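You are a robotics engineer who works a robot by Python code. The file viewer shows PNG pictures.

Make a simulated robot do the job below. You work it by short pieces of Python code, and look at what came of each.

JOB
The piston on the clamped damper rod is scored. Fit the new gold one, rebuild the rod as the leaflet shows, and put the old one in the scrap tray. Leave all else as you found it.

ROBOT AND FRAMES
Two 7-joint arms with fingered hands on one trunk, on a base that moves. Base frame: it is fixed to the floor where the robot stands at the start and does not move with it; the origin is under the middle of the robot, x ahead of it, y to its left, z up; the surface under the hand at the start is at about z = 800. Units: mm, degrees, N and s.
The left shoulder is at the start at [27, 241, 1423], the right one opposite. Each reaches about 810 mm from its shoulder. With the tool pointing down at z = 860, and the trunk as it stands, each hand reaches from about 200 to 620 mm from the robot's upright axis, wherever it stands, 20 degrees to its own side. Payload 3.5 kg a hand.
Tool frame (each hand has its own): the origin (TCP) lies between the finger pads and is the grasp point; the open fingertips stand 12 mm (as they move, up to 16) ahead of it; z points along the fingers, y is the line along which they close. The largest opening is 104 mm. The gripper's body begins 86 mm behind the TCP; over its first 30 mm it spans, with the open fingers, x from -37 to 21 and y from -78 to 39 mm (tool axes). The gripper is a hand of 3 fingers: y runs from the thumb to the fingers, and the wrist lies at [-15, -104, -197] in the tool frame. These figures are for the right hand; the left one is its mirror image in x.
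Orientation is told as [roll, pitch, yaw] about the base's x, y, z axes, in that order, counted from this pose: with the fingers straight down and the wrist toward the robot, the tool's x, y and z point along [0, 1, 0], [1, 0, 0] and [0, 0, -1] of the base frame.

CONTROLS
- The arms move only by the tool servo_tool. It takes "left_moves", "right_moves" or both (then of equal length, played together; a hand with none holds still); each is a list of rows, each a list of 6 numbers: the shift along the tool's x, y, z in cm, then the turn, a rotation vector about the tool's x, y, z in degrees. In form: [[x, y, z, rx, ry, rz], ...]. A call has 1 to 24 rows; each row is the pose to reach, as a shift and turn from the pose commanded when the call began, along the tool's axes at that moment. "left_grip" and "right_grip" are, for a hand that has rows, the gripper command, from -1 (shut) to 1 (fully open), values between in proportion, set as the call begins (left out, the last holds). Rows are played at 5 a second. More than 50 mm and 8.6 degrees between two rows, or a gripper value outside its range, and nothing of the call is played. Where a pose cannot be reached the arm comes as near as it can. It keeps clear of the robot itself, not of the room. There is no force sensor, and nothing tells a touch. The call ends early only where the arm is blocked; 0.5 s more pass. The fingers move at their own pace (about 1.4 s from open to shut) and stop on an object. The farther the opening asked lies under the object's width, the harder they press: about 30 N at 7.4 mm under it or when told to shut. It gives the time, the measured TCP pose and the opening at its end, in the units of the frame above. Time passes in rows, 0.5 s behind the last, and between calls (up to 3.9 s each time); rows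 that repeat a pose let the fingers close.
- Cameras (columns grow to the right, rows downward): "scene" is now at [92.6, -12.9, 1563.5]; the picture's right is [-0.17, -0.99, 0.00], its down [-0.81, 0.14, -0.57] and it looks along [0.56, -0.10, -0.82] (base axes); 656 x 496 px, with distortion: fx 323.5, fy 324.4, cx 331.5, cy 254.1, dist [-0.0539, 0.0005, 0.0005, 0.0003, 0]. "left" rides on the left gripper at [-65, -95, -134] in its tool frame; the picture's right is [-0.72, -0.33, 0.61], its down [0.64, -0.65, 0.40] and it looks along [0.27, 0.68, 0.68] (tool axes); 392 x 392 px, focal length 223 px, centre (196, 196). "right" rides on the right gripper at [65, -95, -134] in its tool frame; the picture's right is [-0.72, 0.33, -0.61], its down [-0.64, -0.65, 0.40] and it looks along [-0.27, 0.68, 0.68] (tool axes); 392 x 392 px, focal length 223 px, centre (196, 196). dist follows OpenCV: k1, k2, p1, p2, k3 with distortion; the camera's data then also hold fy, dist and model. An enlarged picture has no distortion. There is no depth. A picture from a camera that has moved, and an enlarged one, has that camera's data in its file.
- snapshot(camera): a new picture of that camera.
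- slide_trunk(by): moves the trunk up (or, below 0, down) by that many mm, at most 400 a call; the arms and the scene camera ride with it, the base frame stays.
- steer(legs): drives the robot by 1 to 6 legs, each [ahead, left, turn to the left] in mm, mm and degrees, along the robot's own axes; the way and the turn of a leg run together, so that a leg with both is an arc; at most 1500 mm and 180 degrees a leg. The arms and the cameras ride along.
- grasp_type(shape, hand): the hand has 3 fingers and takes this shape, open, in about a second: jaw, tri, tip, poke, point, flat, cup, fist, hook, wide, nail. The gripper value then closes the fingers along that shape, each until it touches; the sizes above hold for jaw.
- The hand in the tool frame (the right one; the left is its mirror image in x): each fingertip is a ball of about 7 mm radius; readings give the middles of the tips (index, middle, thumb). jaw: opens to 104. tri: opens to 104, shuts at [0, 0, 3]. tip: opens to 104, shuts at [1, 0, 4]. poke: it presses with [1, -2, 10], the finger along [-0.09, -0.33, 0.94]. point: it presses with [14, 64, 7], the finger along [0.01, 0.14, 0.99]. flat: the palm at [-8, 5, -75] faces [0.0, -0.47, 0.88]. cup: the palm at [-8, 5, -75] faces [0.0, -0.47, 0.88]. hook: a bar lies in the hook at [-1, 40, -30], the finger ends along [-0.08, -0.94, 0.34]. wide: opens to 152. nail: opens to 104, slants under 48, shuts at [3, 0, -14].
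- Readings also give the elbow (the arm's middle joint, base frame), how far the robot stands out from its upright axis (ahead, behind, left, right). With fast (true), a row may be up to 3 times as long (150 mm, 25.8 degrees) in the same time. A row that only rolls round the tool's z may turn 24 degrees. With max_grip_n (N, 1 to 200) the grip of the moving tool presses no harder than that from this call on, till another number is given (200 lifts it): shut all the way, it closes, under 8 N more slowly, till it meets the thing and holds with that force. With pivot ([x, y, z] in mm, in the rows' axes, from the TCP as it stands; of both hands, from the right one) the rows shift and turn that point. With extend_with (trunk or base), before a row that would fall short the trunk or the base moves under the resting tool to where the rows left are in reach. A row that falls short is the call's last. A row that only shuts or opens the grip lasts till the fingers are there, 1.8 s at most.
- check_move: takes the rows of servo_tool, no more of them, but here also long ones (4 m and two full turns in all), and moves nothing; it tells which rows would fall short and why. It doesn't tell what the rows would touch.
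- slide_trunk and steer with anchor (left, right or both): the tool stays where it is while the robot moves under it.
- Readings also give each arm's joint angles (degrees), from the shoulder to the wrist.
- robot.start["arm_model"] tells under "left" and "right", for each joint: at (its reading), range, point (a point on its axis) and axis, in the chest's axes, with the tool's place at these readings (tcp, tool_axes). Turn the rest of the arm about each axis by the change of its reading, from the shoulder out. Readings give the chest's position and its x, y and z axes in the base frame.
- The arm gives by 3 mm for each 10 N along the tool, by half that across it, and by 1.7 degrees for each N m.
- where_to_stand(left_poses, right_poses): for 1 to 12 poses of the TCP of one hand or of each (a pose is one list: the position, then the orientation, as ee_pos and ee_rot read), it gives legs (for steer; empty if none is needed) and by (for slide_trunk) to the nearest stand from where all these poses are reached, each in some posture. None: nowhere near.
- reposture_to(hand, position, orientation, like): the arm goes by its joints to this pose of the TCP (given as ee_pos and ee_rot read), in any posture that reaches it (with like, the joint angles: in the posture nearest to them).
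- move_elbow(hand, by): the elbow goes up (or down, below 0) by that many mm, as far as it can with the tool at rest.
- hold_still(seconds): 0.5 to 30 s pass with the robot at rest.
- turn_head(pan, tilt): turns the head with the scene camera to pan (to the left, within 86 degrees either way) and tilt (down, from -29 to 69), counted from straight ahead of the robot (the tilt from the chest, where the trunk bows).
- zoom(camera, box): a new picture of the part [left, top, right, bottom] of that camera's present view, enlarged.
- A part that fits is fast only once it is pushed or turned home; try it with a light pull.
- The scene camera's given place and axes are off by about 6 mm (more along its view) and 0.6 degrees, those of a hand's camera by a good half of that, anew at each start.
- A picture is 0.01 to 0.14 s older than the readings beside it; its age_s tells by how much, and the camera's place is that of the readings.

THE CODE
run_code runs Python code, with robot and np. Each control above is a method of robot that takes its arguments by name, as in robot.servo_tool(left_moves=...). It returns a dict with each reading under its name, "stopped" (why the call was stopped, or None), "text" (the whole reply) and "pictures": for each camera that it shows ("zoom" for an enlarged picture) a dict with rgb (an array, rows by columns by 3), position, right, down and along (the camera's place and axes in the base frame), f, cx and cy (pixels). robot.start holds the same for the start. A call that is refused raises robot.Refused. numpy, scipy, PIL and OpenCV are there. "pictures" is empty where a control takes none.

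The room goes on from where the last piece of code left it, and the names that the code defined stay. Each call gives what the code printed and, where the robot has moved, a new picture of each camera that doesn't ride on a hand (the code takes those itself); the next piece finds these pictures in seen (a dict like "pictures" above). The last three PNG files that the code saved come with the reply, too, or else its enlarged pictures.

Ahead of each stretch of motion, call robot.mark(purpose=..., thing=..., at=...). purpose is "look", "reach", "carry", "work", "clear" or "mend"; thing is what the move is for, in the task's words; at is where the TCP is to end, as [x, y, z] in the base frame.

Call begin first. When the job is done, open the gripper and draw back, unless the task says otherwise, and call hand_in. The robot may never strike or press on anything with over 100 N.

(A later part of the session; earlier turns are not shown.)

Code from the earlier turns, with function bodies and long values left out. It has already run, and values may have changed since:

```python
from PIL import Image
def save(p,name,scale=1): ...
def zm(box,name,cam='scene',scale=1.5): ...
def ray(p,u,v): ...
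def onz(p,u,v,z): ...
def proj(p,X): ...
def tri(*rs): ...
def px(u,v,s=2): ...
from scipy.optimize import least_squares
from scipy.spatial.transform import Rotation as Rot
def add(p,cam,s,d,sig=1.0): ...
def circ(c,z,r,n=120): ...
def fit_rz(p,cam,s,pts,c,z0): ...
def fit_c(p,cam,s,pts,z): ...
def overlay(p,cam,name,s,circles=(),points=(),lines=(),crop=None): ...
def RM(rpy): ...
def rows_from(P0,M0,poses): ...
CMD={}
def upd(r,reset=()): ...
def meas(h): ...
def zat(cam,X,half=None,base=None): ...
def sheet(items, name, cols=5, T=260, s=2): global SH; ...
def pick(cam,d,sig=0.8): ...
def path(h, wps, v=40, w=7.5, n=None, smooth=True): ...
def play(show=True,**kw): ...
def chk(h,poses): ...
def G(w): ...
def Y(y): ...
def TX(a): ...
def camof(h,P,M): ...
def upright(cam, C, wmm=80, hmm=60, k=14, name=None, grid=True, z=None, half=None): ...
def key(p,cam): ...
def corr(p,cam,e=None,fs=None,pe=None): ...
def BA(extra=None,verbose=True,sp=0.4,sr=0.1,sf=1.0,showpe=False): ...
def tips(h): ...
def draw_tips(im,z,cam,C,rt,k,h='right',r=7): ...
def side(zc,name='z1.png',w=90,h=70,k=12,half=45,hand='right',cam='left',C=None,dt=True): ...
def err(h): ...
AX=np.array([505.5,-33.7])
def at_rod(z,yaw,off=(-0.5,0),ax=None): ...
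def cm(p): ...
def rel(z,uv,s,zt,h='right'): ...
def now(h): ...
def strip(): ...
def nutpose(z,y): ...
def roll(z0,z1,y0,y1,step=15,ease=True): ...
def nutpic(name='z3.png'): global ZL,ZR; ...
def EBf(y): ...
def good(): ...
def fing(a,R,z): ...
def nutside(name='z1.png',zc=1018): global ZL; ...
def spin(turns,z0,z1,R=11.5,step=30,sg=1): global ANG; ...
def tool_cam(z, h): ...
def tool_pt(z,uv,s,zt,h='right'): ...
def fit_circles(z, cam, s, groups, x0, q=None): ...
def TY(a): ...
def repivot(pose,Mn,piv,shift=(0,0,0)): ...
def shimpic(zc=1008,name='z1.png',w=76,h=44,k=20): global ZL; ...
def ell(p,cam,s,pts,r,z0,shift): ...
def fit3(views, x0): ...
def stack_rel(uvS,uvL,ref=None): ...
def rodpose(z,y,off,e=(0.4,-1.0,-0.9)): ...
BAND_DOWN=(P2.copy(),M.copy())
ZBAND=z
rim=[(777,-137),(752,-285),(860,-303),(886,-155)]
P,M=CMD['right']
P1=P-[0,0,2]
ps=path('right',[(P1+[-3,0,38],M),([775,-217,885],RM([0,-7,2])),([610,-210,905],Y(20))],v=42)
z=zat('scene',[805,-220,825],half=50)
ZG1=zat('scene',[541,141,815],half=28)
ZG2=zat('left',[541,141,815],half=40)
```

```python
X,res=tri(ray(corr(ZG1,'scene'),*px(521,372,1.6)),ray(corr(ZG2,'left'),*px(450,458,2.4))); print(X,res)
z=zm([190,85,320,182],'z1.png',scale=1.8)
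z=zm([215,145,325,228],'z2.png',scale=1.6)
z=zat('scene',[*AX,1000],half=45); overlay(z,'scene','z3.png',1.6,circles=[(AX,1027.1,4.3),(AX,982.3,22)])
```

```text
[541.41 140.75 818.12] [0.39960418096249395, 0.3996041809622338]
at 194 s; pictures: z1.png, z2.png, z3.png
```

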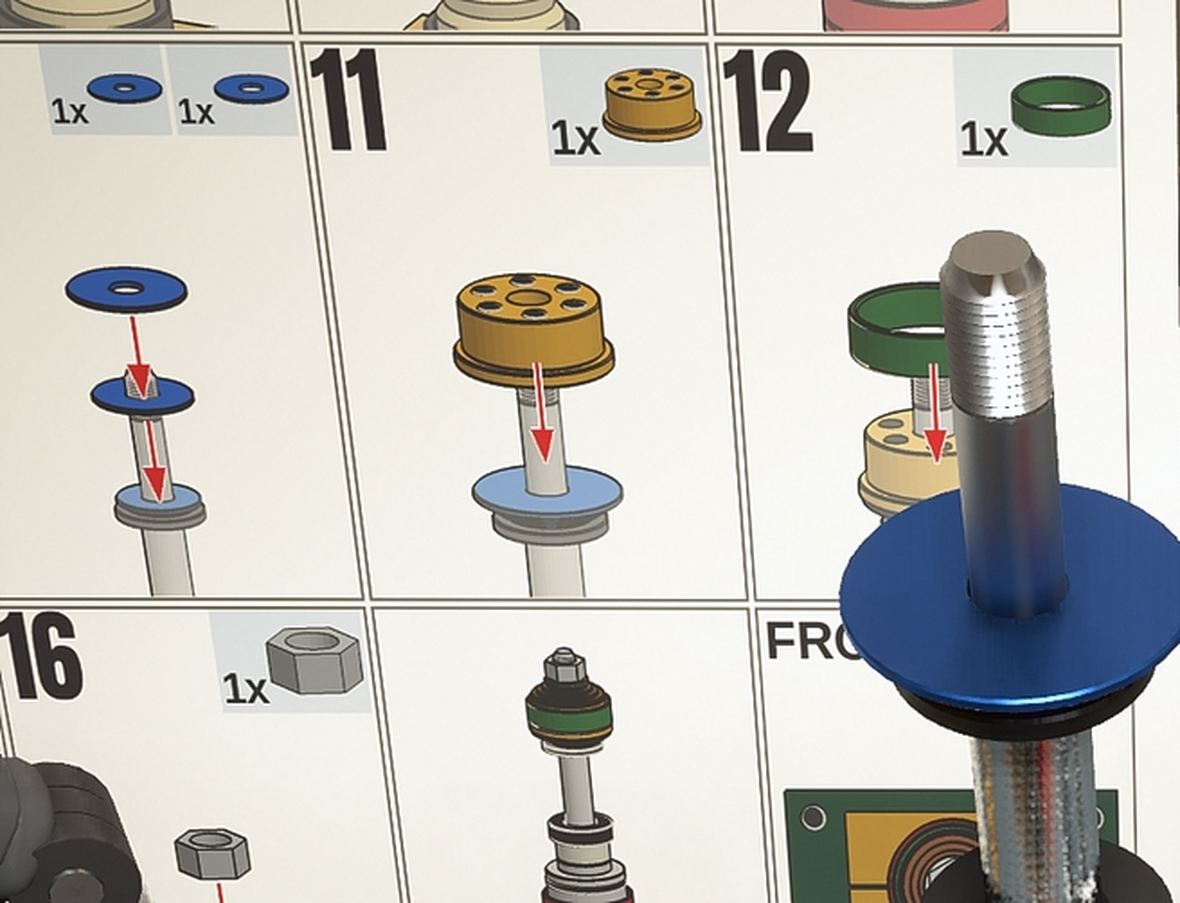

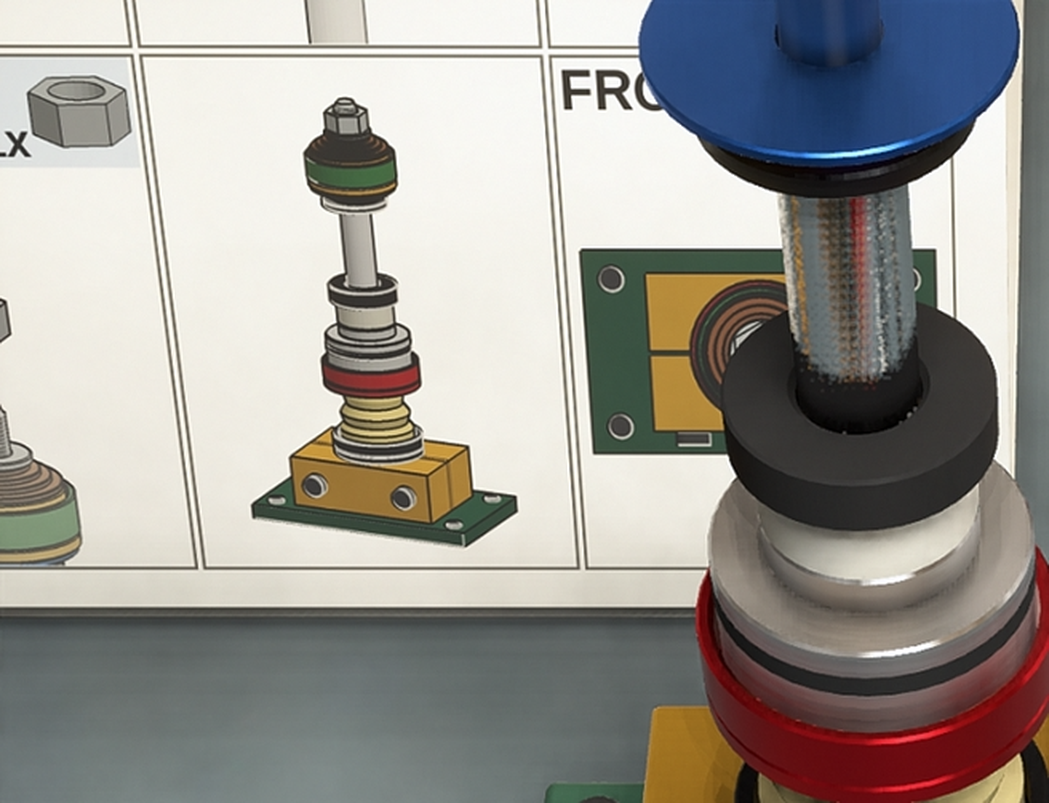

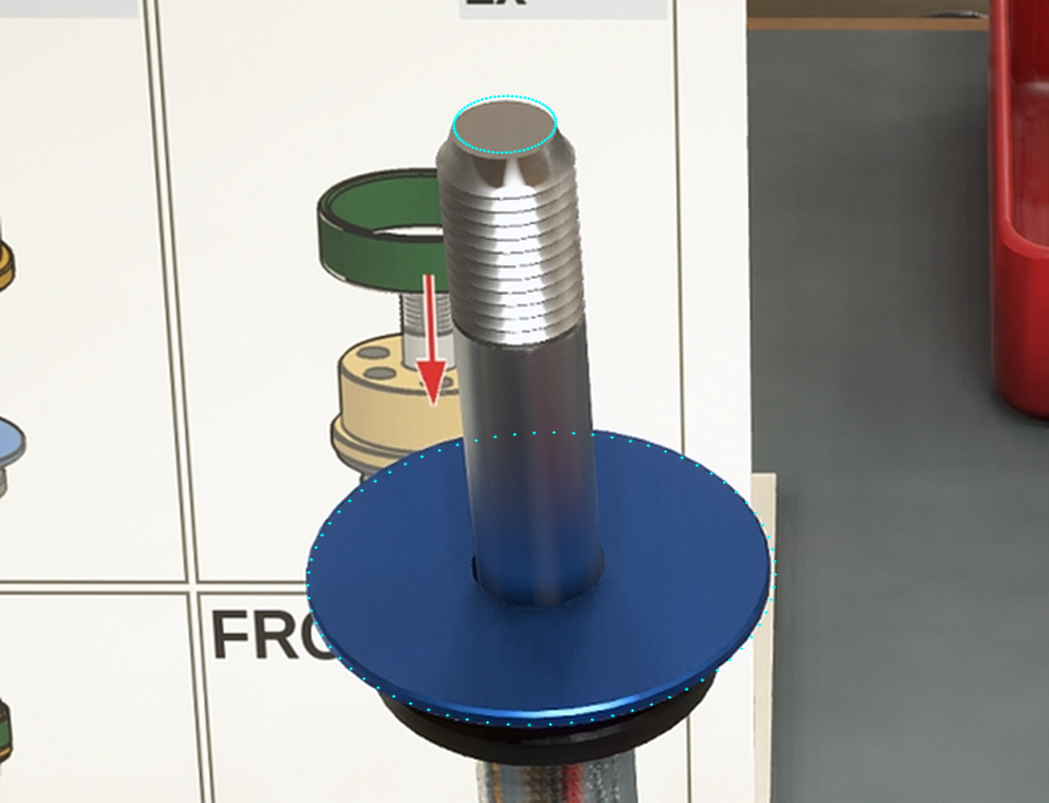

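```python
GP=np.array([541.2,140.8,818.5])
robot.mark(purpose='reach',thing='new gold piston',at=[541,141,817])
r=robot.slide_trunk(by=265,anchor='both'); upd(r,()); print({k:r[k] for k in('stopped','left_ee_pos','left_ee_rot','right_ee_pos','right_ee_rot','chest position','left_elbow','right_elbow')})
upd(r,('left','right'))
r=robot.grasp_type(shape='tri',hand='left'); upd(r)
ML=Y(-60)
ps=path('left',[([533,139,862],ML),([541.2,140.8,835],ML)],v=32)
r=play(left=ps,left_grip=G(60))
z=zat('left',GP,half=65); overlay(z,'left','z1.png',2.2,circles=[(GP[:2],GP[2],20.5)]); ZG3=z
z=zat('scene',GP,half=30); overlay(z,'scene','z2.png',1.4,circles=[(GP[:2],GP[2],20.5)])
print(now('left'))
```

```text
{'stopped': None, 'left_ee_pos': [490.1, 131.4, 900.7], 'left_ee_rot': [0.0, -15.2, -75.0], 'right_ee_pos': [609.6, -210.0, 904.6], 'right_ee_rot': [-0.2, 0.2, 20.3], 'chest position': [19.9, 0.3, 1321.5], 'left_elbow': [196.1, 357.8, 1087.7], 'right_elbow': [261.3, -356.8, 1152.6]}
left pos [542.4, 140.9, 837.5] rot [-0.2, 0.0, -60.4] err [1.2 0.1 2.5] w 58.7 tips [[-8.6, 37.5, 4.1], [8.7, 36.7, 4.0], [0.0, -36.3, 3.1]] J [42.0, 16.0, -38.2, 52.5, 64.3, -55.2, -54.2] elbow [242.6, 307.7, 1106.1] chest [20.0, 0.3, 1321.5]
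(array([541.87, 141.35, 837.99]), array([[ 0.87,  0.49, -0.  ],
       [ 0.49, -0.87, -0.  ],
       [-0.  ,  0.  , -1.  ]]))
at 201 s; pictures: scene, z1.png, z2.png
```

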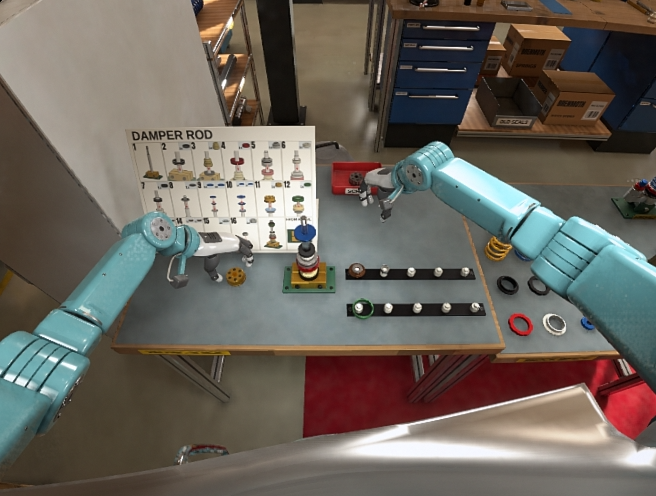

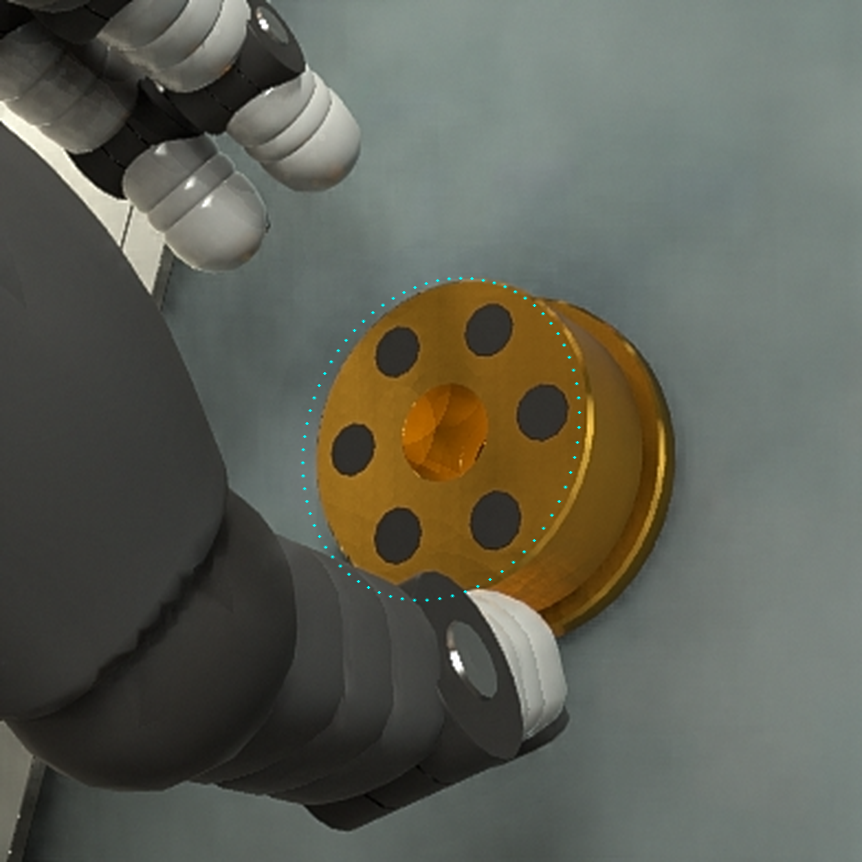

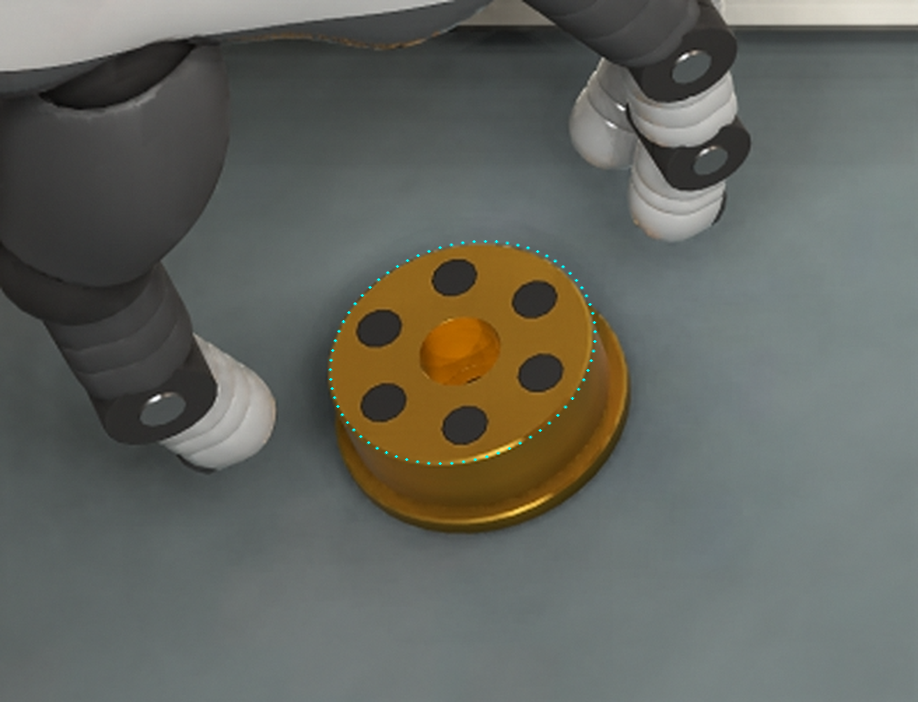

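```python
def blob(z,uv,s,R=14):
    u,v=px(*uv,s); im=z['rgb'].astype(float); g=im[...,0]-im[...,2]
    yy,xx=np.mgrid[:g.shape[0],:g.shape[1]]
    for _ in range(3):
        m=np.hypot(xx-u,yy-v)<R; hi=np.percentile(g[m],90); lo=np.percentile(g[m],10)
        w=np.clip((hi-g)/(hi-lo),0,1); w=np.clip((w-.25)/.5,0,1)*m; u,v=(w*xx).sum()/w.sum(),(w*yy).sum()/w.sum()
    return u,v
S6=[blob(z,uv,1.4,20) for uv in[(454,277),(534,299),(540,372),(464,425),(383,402),(379,328)]]
X=np.array([onz(corr(z,'scene'),*uv,818.5) for uv in S6]); c=X.mean(0); print(c,np.linalg.norm(X-c,axis=1)); RP=np.linalg.norm(X-c,axis=1).mean()
def ports(z,h,uvs,s,idx=range(6),R=16,tilt=True):
    q=tool_cam(z,h); U=np.array([blob(z,uv,s,R) for uv in uvs]); idx=np.array(list(idx)); best=None
    for sg in(1,-1):
      for a0 in(0,2,4):
        def f(x):
            a=x[3]+sg*idx*np.pi/3; Pp=np.stack([RP*np.cos(a),RP*np.sin(a),0*a],1)
            Rm=Rot.from_rotvec([x[4],x[5],0]).as_matrix(); return np.r_[(proj(q,x[:3]+Pp@Rm.T)-U).ravel(),x[4:]*(3 if tilt else 3000)]
        so=least_squares(f,[0,0,10,a0,0,0])
        if best is None or so.cost<best.cost: best=so
    return best.x[:3],np.degrees(best.x[4:]),np.abs(best.fun[:-2]).max()
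uv=[(397,351),(489,329),(542,412),(495,520),(396,535),(353,449)]
print(ports(ZG3,'left',uv,2.2)); print(ports(ZG3,'left',uv,2.2,tilt=False))
```

```text
[541.2 141.3 818.5] [13.99 13.99 14.   13.99 13.99 14.  ]
(array([-1.92, -0.4 , 20.21]), array([-0.13,  0.19]), np.float64(0.11737596704196562))
(array([-1.98, -0.5 , 20.05]), array([-0.,  0.]), np.float64(0.1487059639024153))
at 201 s; pictures: none, as the robot has not moved
```

```python
P,M=CMD['left']; P1=P+M@[-1.6,-0.3,21.0]
robot.mark(purpose='reach',thing='new gold piston',at=P1.round(0).tolist())
r=play(left=[(P+(P1-P)*s,M) for s in(.3,.75,1)],show=False)
r=play(left=[(P1,M)]*5,left_grip=-1,max_grip_n=7)
ZG4=zat('left',now('left')[0],half=55); save(ZG4,'z1.png',2.2)
z=zat('scene',GP,half=30); overlay(z,'scene','z2.png',1.4,circles=[(GP[:2],GP[2],20.5)])
z=zat('right',GP,half=33)
if z is not None: save(z,'z3.png',2)
```

```text
left pos [540.0, 140.3, 814.8] rot [-0.1, 0.0, -60.4] err [0.34 0.04 0.8 ] w 35.2 tips [[-9.3, 23.4, 4.5], [9.4, 24.2, 4.0], [-0.2, -27.0, 2.7]] J [42.0, 13.9, -37.8, 46.5, 65.5, -52.5, -59.1] elbow [244.3, 295.6, 1103.8] chest [20.1, 0.3, 1321.5]
at 203 s; pictures: scene, z1.png, z2.png
```

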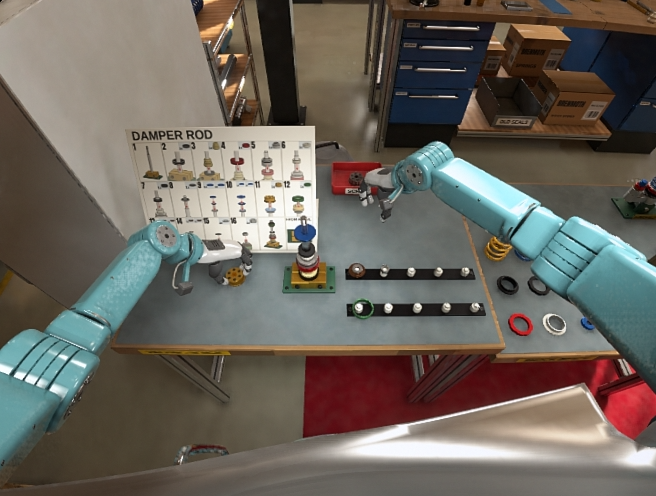

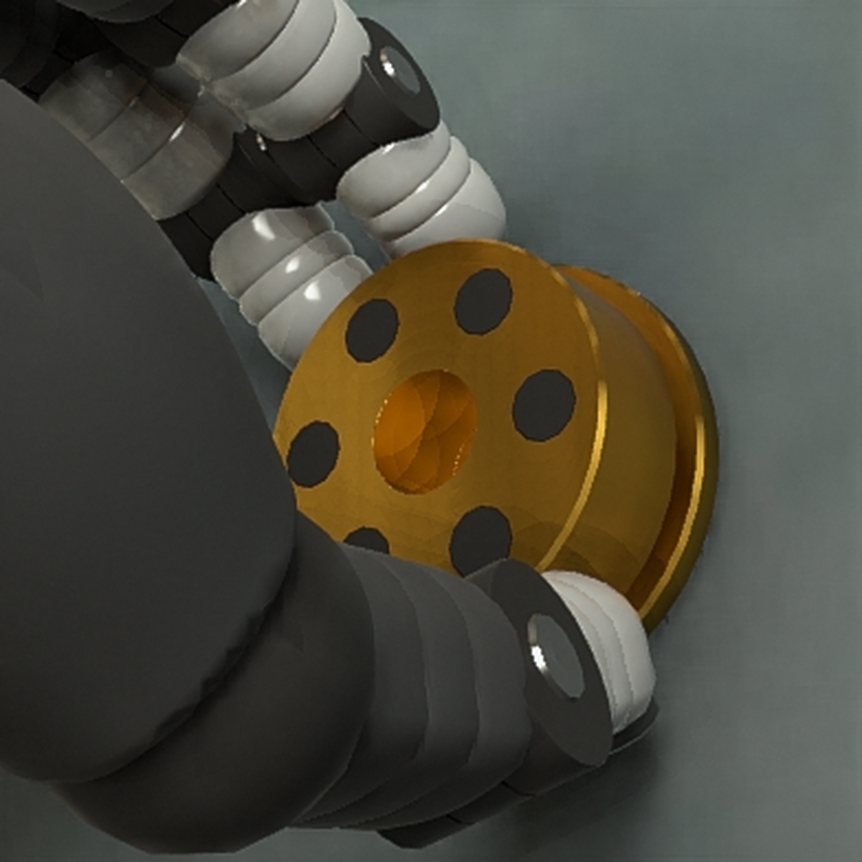

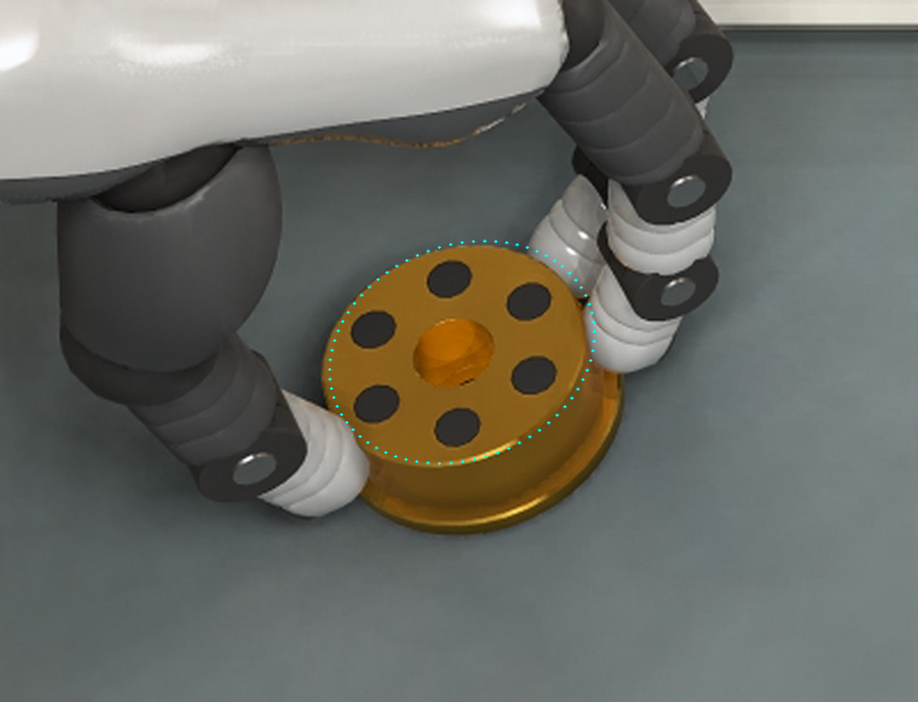

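```python
uv=[(372,329),(483,300),(544,405),(481,540),(314,453)]
gt,gtilt,e=ports(ZG4,'left',uv,2.2,idx=[0,1,2,3,5],R=18); print(gt,gtilt,e)
P,M=CMD['left']; gb=gt+[0,0,18.5]
top=np.array([*AX,1027.1+7])-ML@gb-[0.4,0,0.8]
pl=path('left',[(P+[0,0,30],ML),([528,105,960],ML),([514,25,1058],ML),(top+[0,6,6],ML),(top,ML)],v=34)
MR=Y(68)@TX(-15)
pr=path('right',[([470,-195,903],MR)],n=len(pl))
print(len(pl)); print(np.array([p for p,_ in pl]).round(0)); chk('right',pr); chk('left',pl)
robot.mark(purpose='carry',thing='new gold piston',at=top.round(0).tolist())
r=play(left=pl,right=pr,right_grip=G(58))
im,ZR,rt=upright('right',[*AX,1035],80,60,13,half=45); Image.fromarray(im).save('z1.png')
ZG5=zat('left',now('left')[0]+[0,0,-12],half=60); save(ZG5,'z2.png',2.2)
ZS=zat('scene',[*AX,1030],half=35); save(ZS,'z3.png',1.5)
```

```text
[-1.27 -2.84 -4.87] [0.15 0.71] 1.4118994463927947
14
[[ 540.  140.  819.]
 [ 540.  140.  834.]
 [ 539.  139.  860.]
 [ 537.  133.  891.]
 [ 533.  122.  921.]
 [ 529.  110.  950.]
 [ 526.   96.  978.]
 [ 523.   79. 1010.]
 [ 519.   59. 1039.]
 [ 516.   36. 1056.]
 [ 512.    8. 1058.]
 [ 508.  -19. 1055.]
 [ 508.  -32. 1051.]
 [ 508.  -36. 1047.]]
every row is in reach
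right fingertips at the last pose, as now bent (base frame): [[474.0, -163.0, 908.0], [491.0, -170.0, 908.0], [459.0, -223.0, 892.0]]
every row is in reach
left fingertips at the last pose, as now bent (base frame): [[511.0, -60.0, 1044.0], [527.0, -51.0, 1044.0], [493.0, -12.0, 1045.0]]
left pos [507.1, -34.7, 1049.6] rot [-0.1, 0.1, -60.4] err [-0.52  0.82  2.67] w 32.4 tips [[-9.3, 23.4, 4.5], [9.4, 24.2, 4.0], [-1.2, -27.0, 2.3]] J [54.2, 6.0, -45.6, 83.8, 48.1, -78.9, -9.3] elbow [286.6, 250.9, 1145.8] chest [20.1, 0.2, 1321.5]
right pos [471.5, -195.9, 904.2] rot [-0.2, -15.4, 67.7] err [ 1.5 -0.9  1.2] w 56.0 tips [[8.8, 35.8, 3.9], [-7.6, 36.9, 3.8], [-1.2, -36.4, 3.2]] J [33.7, 45.0, -47.6, 82.6, 100.2, -46.2, -65.5] elbow [173.0, -440.1, 1133.6] chest [20.1, 0.2, 1321.5]
at 207 s; pictures: scene, z1.png, z2.png, z3.png
```

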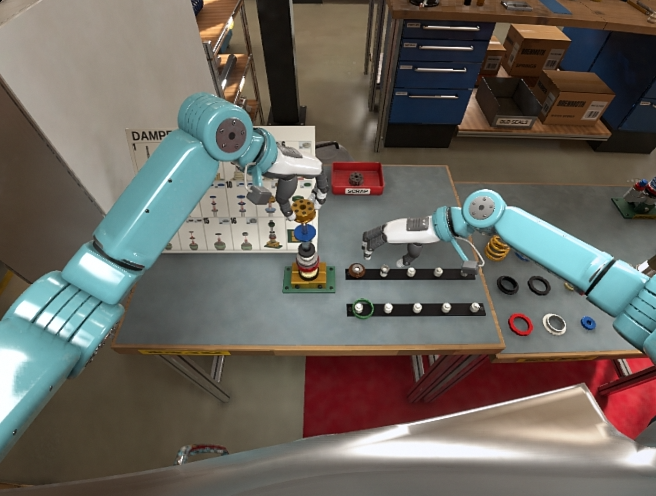

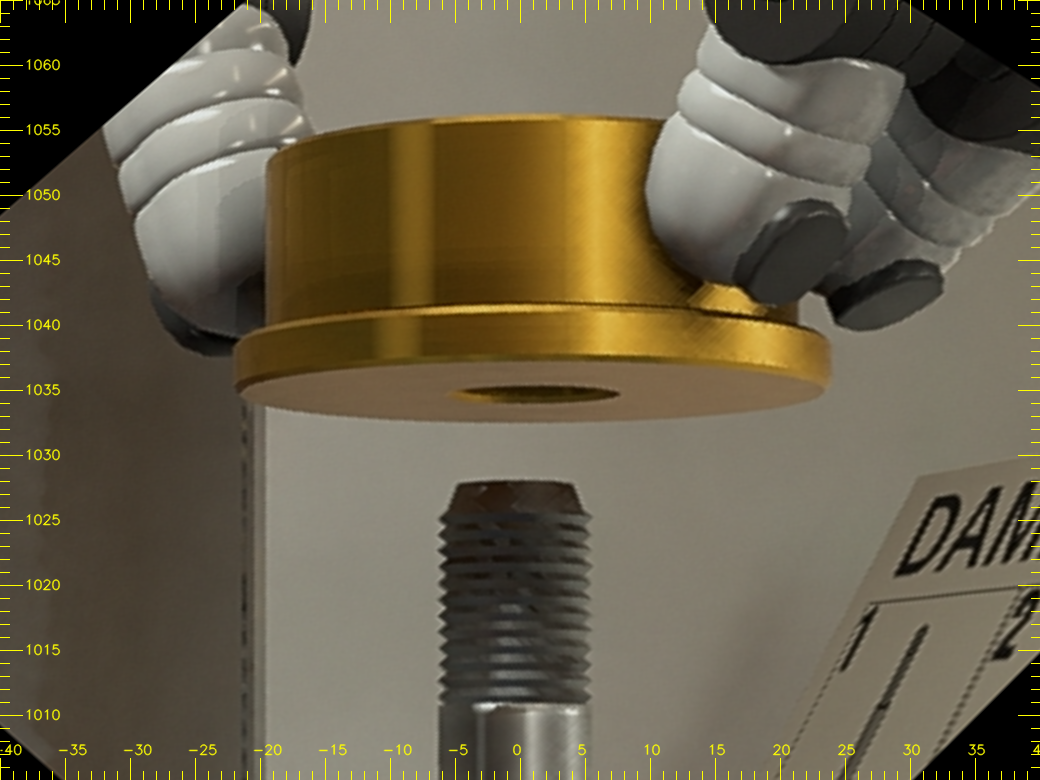

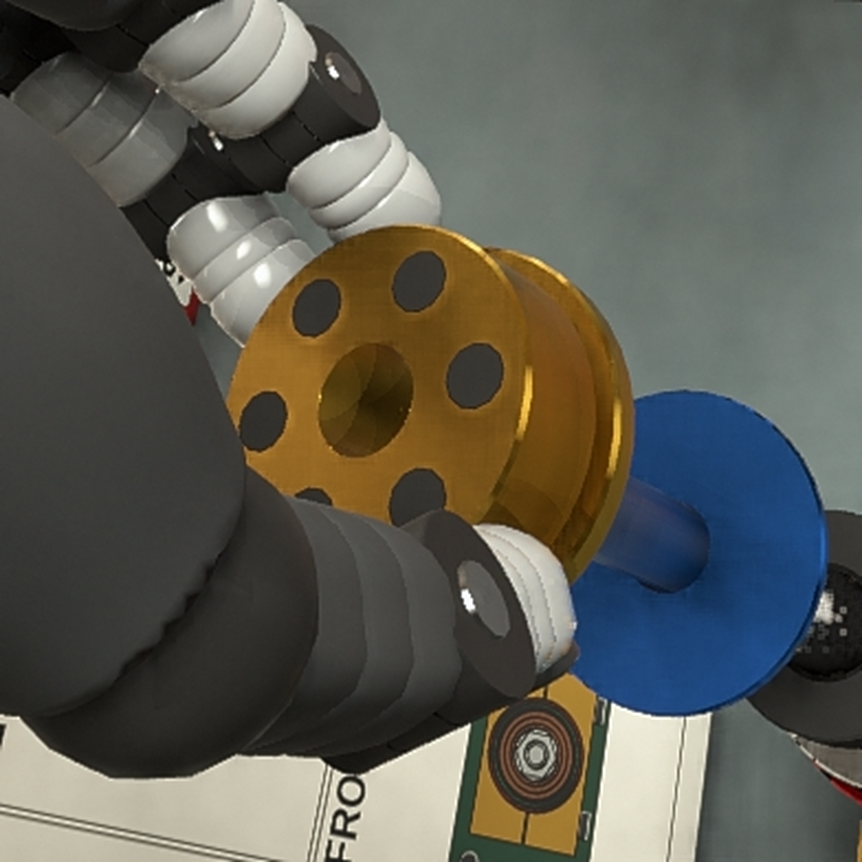

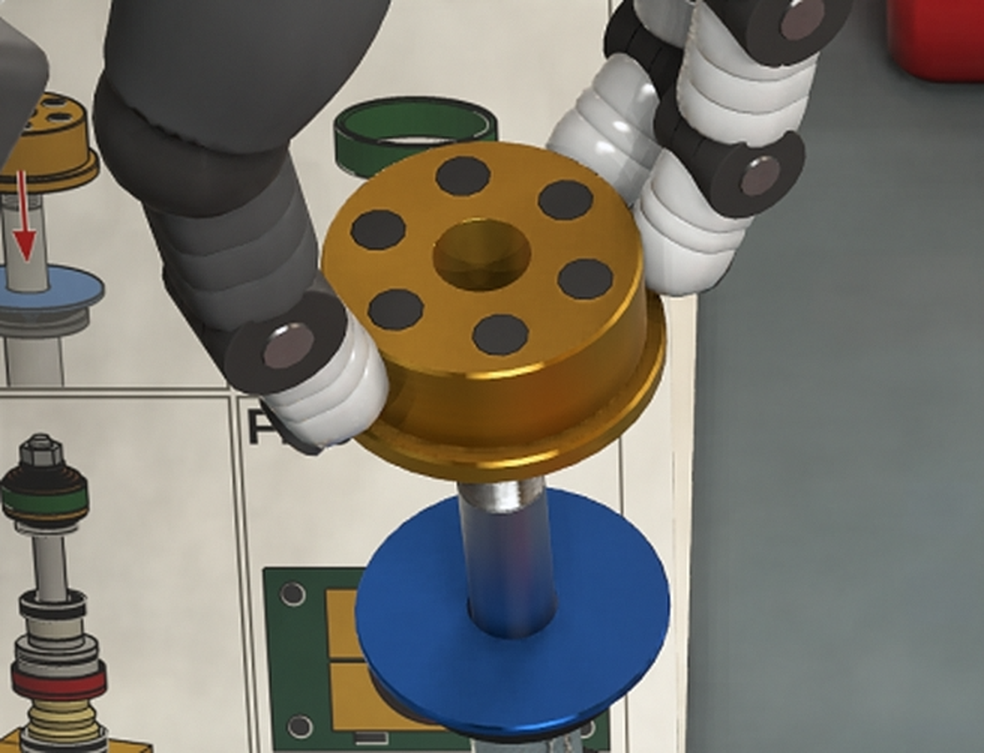

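```python
q=corr(ZS,'scene')
S6=[blob(ZS,uv,1.5,19) for uv in[(463,175),(565,199),(585,279),(500,334),(395,310),(378,229)]]
for zt in(1051.5,1052.4,1053.3):
    X=np.array([onz(q,*uv,zt) for uv in S6]); c=X.mean(0); print(zt,c,np.linalg.norm(X-c,axis=1).mean())
rod_l=onz(q,*px(468,606,1.5),982.3); rod_r=onz(q,*px(556,600,1.5),982.3); print('rod foot',(rod_l+rod_r)/2)
sh=fit_circles(ZS,'scene',1.5,[([(356,615),(670,600),(515,730),(400,540),(620,530),(420,702),(620,697)],0,22)],[*AX,982.3]); print(sh)
a=onz(q,*px(457,484,1.5),1020); b=onz(q,*px(546,480,1.5),1020); print((a+b)/2)
print('view right dir',rt, 'scene cam',q['position'])
uv=[(317,307),(419,281),(474,375),(263,421)]
print(ports(ZG5,'left',uv,2.2,idx=[0,1,2,5],R=16))
```

```text
1051.5 [ 507.14  -33.72 1051.5 ] 14.02697179864994
1052.4 [ 506.29  -33.68 1052.4 ] 13.996883874753015
1053.3 [ 505.43  -33.63 1053.3 ] 13.966795950856095
rod foot [506.52 -33.21 982.3 ]
(array([505.47, -33.42, 982.3 ]), array([ 0.01, -0.34, -0.69, -1.24, -1.86, -1.5 , -0.27]))
[ 496.19  -32.88 1020.  ]
view right dir [ 0.87 -0.48  0.  ] scene cam [ 106.85  -13.05 1471.08]
(array([-1.53, -2.82, -5.  ]), array([2.  , 0.97]), np.float64(0.5896415562629613))
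at 207 s; pictures: none, as the robot has not moved
```

```python
P,M=CMD['left']; P1=P+[-1.4,0.25,0]; GTOP=(P1.copy(),M.copy())
robot.mark(purpose='carry',thing='new gold piston',at=(P1-[0,0,51]).round(0).tolist())
r=play(left=[(P1-[0,0,d],M) for d in(2,5,8,11.5,15)])
im,ZR,rt=upright('right',[*AX,1025],80,60,13,half=45); Image.fromarray(im).save('z1.png')
ZG6=zat('left',now('left')[0]+[0,0,-12],half=60); save(ZG6,'z2.png',2.2)
```

```text
left pos [506.6, -34.5, 1032.0] rot [-0.1, 0.0, -60.4] err [0.38 0.77 0.07] w 32.5 tips [[-9.3, 23.4, 4.5], [9.4, 24.2, 4.0], [-1.2, -27.0, 2.3]] J [52.5, 6.3, -46.1, 83.2, 47.3, -76.9, -10.2] elbow [281.9, 252.4, 1141.5] chest [20.1, 0.3, 1321.5]
at 208 s; pictures: scene, z1.png, z2.png
```

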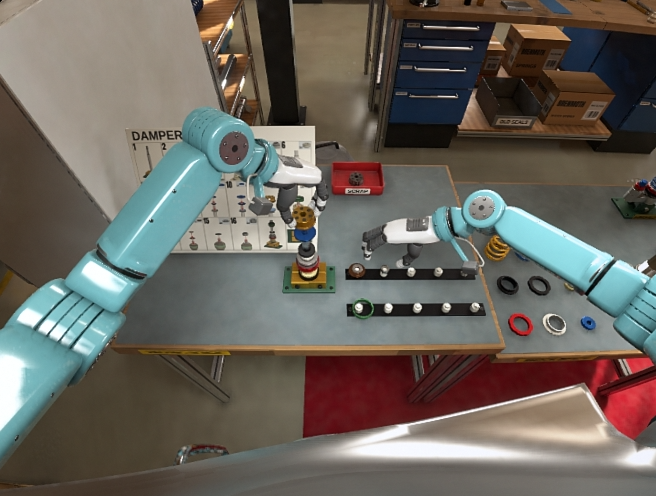

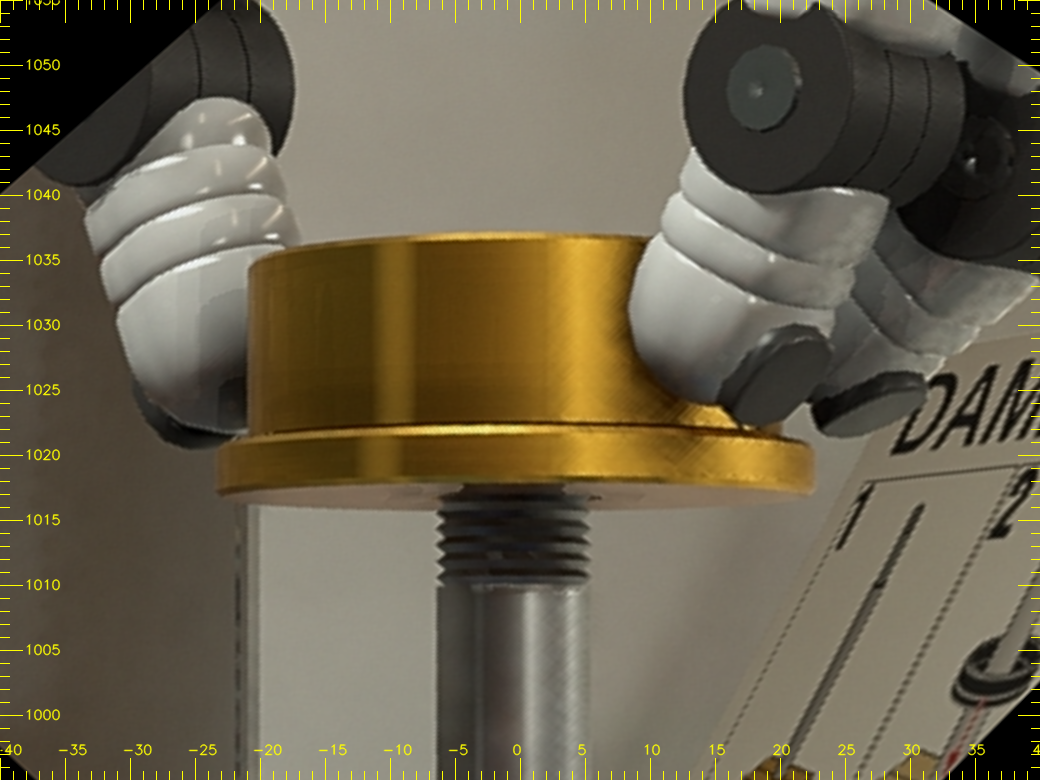

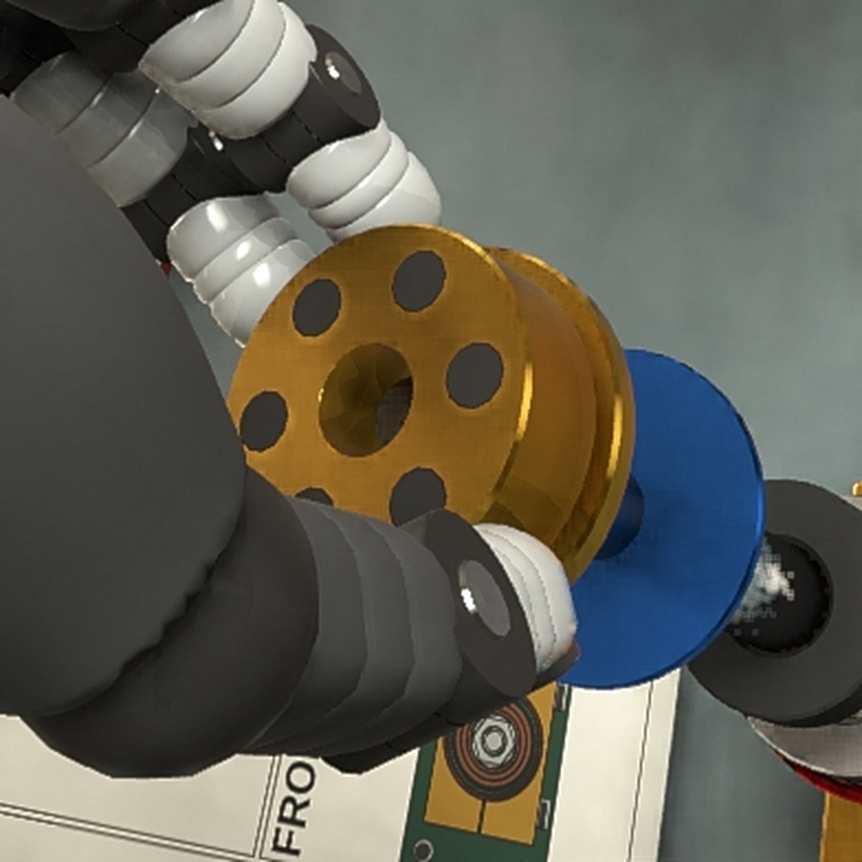

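```python
P,M=CMD['left']
r=play(left=[(P-[0,0,d],M) for d in(4,11,18,25,30,33,34.3)])
im,ZR,rt=upright('right',[*AX,1000],80,64,13,half=45); Image.fromarray(im).save('z1.png')
ZG6=zat('left',now('left')[0]+[0,0,-12],half=60); save(ZG6,'z2.png',2.2)
```

```text
left pos [506.0, -35.1, 999.0] rot [-0.1, 0.0, -60.4] err [-0.22  0.17  1.37] w 32.6 tips [[-9.3, 23.4, 4.5], [8.8, 22.8, 3.4], [-1.2, -27.0, 2.3]] J [49.8, 6.3, -47.2, 80.5, 46.2, -72.5, -12.5] elbow [272.3, 253.4, 1128.2] chest [19.8, 0.4, 1321.5]
at 210 s; pictures: scene, z1.png, z2.png
```

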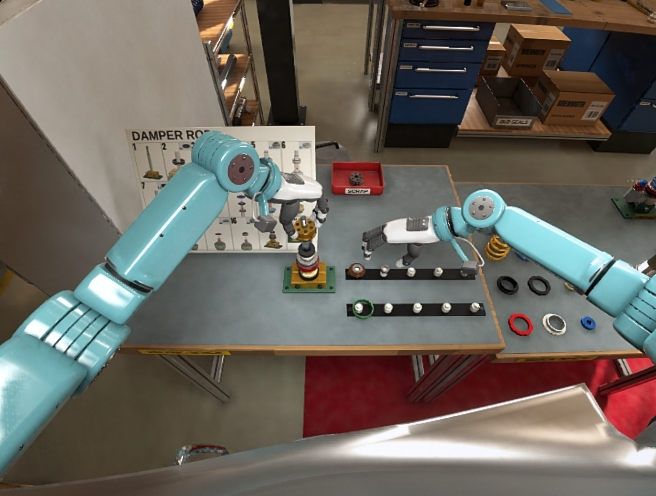

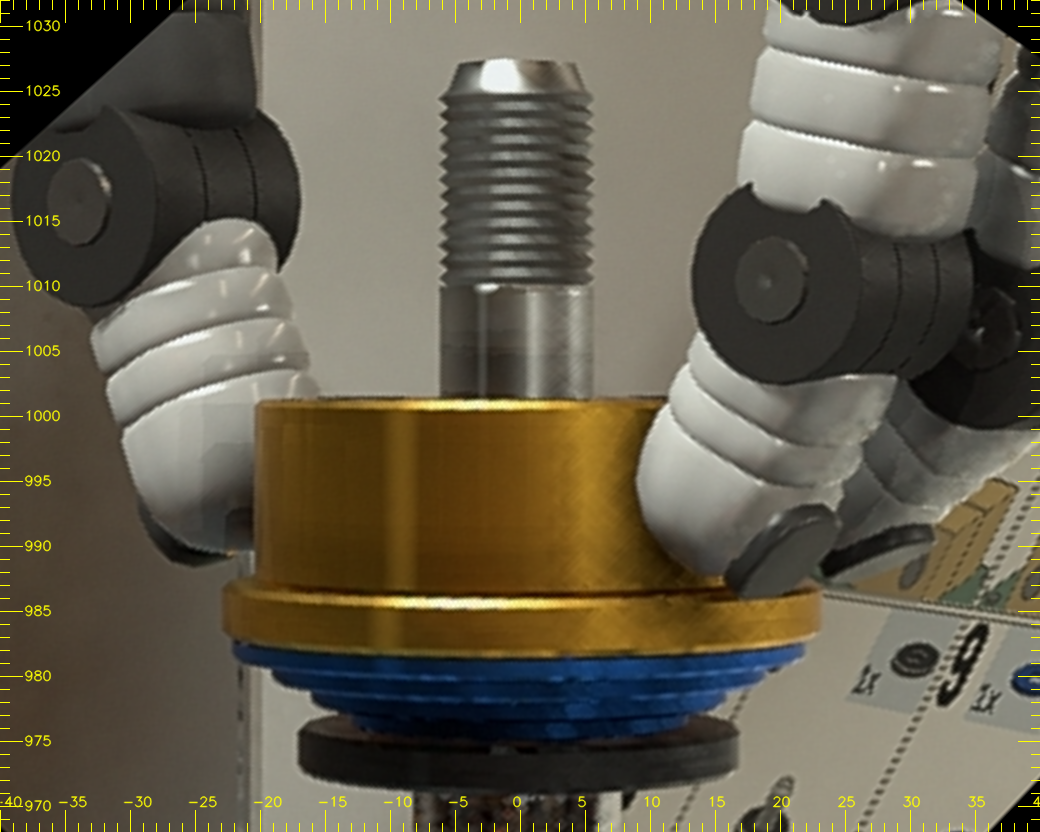

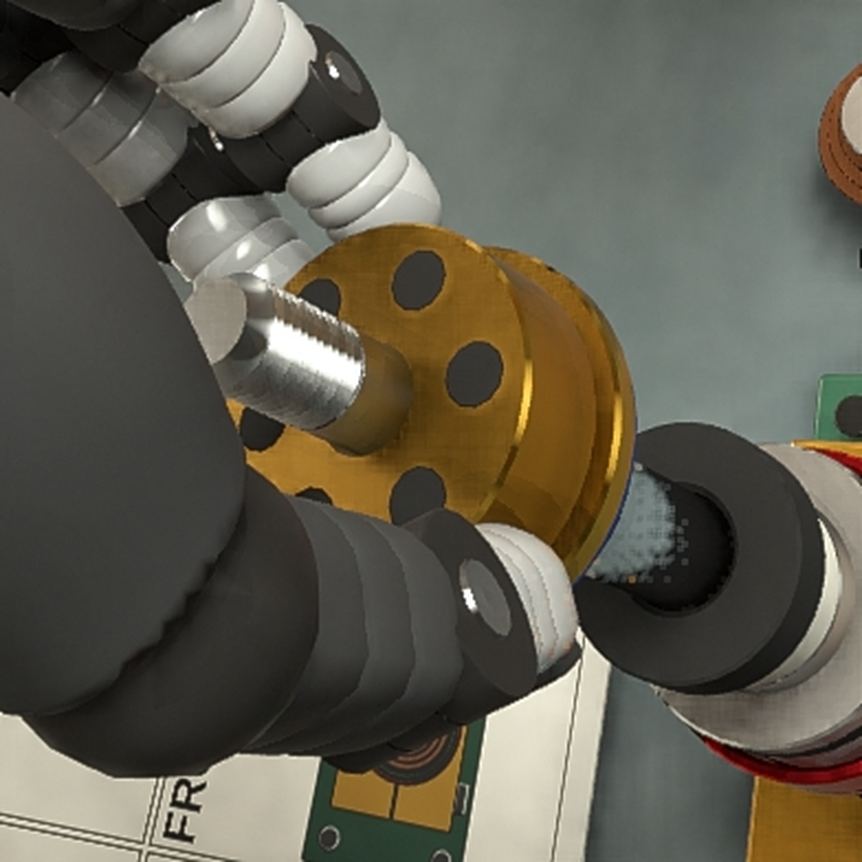

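```python
P,M=CMD['left']; LP=(np.array([490,132,903.]),Y(-75)@TX(-15))
robot.mark(purpose='clear',thing='new gold piston',at=[490,132,903])
r=play(left=[(P,M)]*2,left_grip=G(62),show=False)
pl=path('left',[(P+[0,0,35],M),(P+[-2,20,52],M),([497,75,1025],Y(-68)@TX(-8)),LP],v=42)
print(np.array([p for p,_ in pl]).round(0))
r=play(left=pl)
bc,res=fit_circles(ZBAND,'scene',1.2,[([(265,300),(558,300),(410,162),(412,426),(300,208),(515,205)],0,23.2)],[405,-138,821.3]); print(bc,res,BAND_DOWN[0])
Pb,Mb=BAND_DOWN
robot.mark(purpose='reach',thing='green band',at=Pb.round(0).tolist())
pr=path('right',[(Pb+[4,-4,38],Mb),(Pb+[0,0,0.5],Mb)],v=36)
r=play(right=pr)
z=zat('right',now('right')[0],half=60); overlay(z,'right','z2.png',2.2,circles=[(bc[:2],821.3,23.2)])
z=zat('scene',[405,-137,815],half=28); save(z,'z3.png',1.3)
side(1000,'z1.png',w=80,h=64,k=12,dt=False)
```

```text
[[ 506.  -35. 1010.]
 [ 506.  -33. 1038.]
 [ 503.    5. 1048.]
 [ 499.   49. 1037.]
 [ 496.   81. 1020.]
 [ 494.  104.  993.]
 [ 492.  122.  953.]
 [ 490.  131.  916.]
 [ 490.  132.  903.]]
left pos [489.2, 132.0, 902.7] rot [0.2, -14.9, -75.0] err [-0.8 -0.  -0.3] w 62.4 tips [[-8.5, 37.9, 3.9], [9.8, 37.8, 4.0], [0.1, -39.9, 2.8]] J [32.0, 25.6, -30.5, 74.4, 81.4, -64.0, -67.3] elbow [195.1, 360.6, 1089.3] chest [20.0, 0.4, 1321.5]
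[ 402.91 -139.26  821.3 ] [ 0.16 -0.26 -0.15 -0.55 -0.57 -0.05] [ 405.18 -137.23  823.  ]
right pos [408.0, -136.1, 823.1] rot [0.1, -0.3, 34.8] err [ 2.82  1.13 -0.4 ] w 56.0 tips [[8.8, 35.8, 3.9], [-7.6, 36.9, 3.8], [-1.0, -35.0, 3.5]] J [21.0, 35.9, -53.3, 99.0, 25.2, -46.0, 18.0] elbow [133.5, -399.4, 1081.0] chest [19.5, 0.5, 1322.5]
at 216 s; pictures: scene, z2.png, z3.png, z1.png
```

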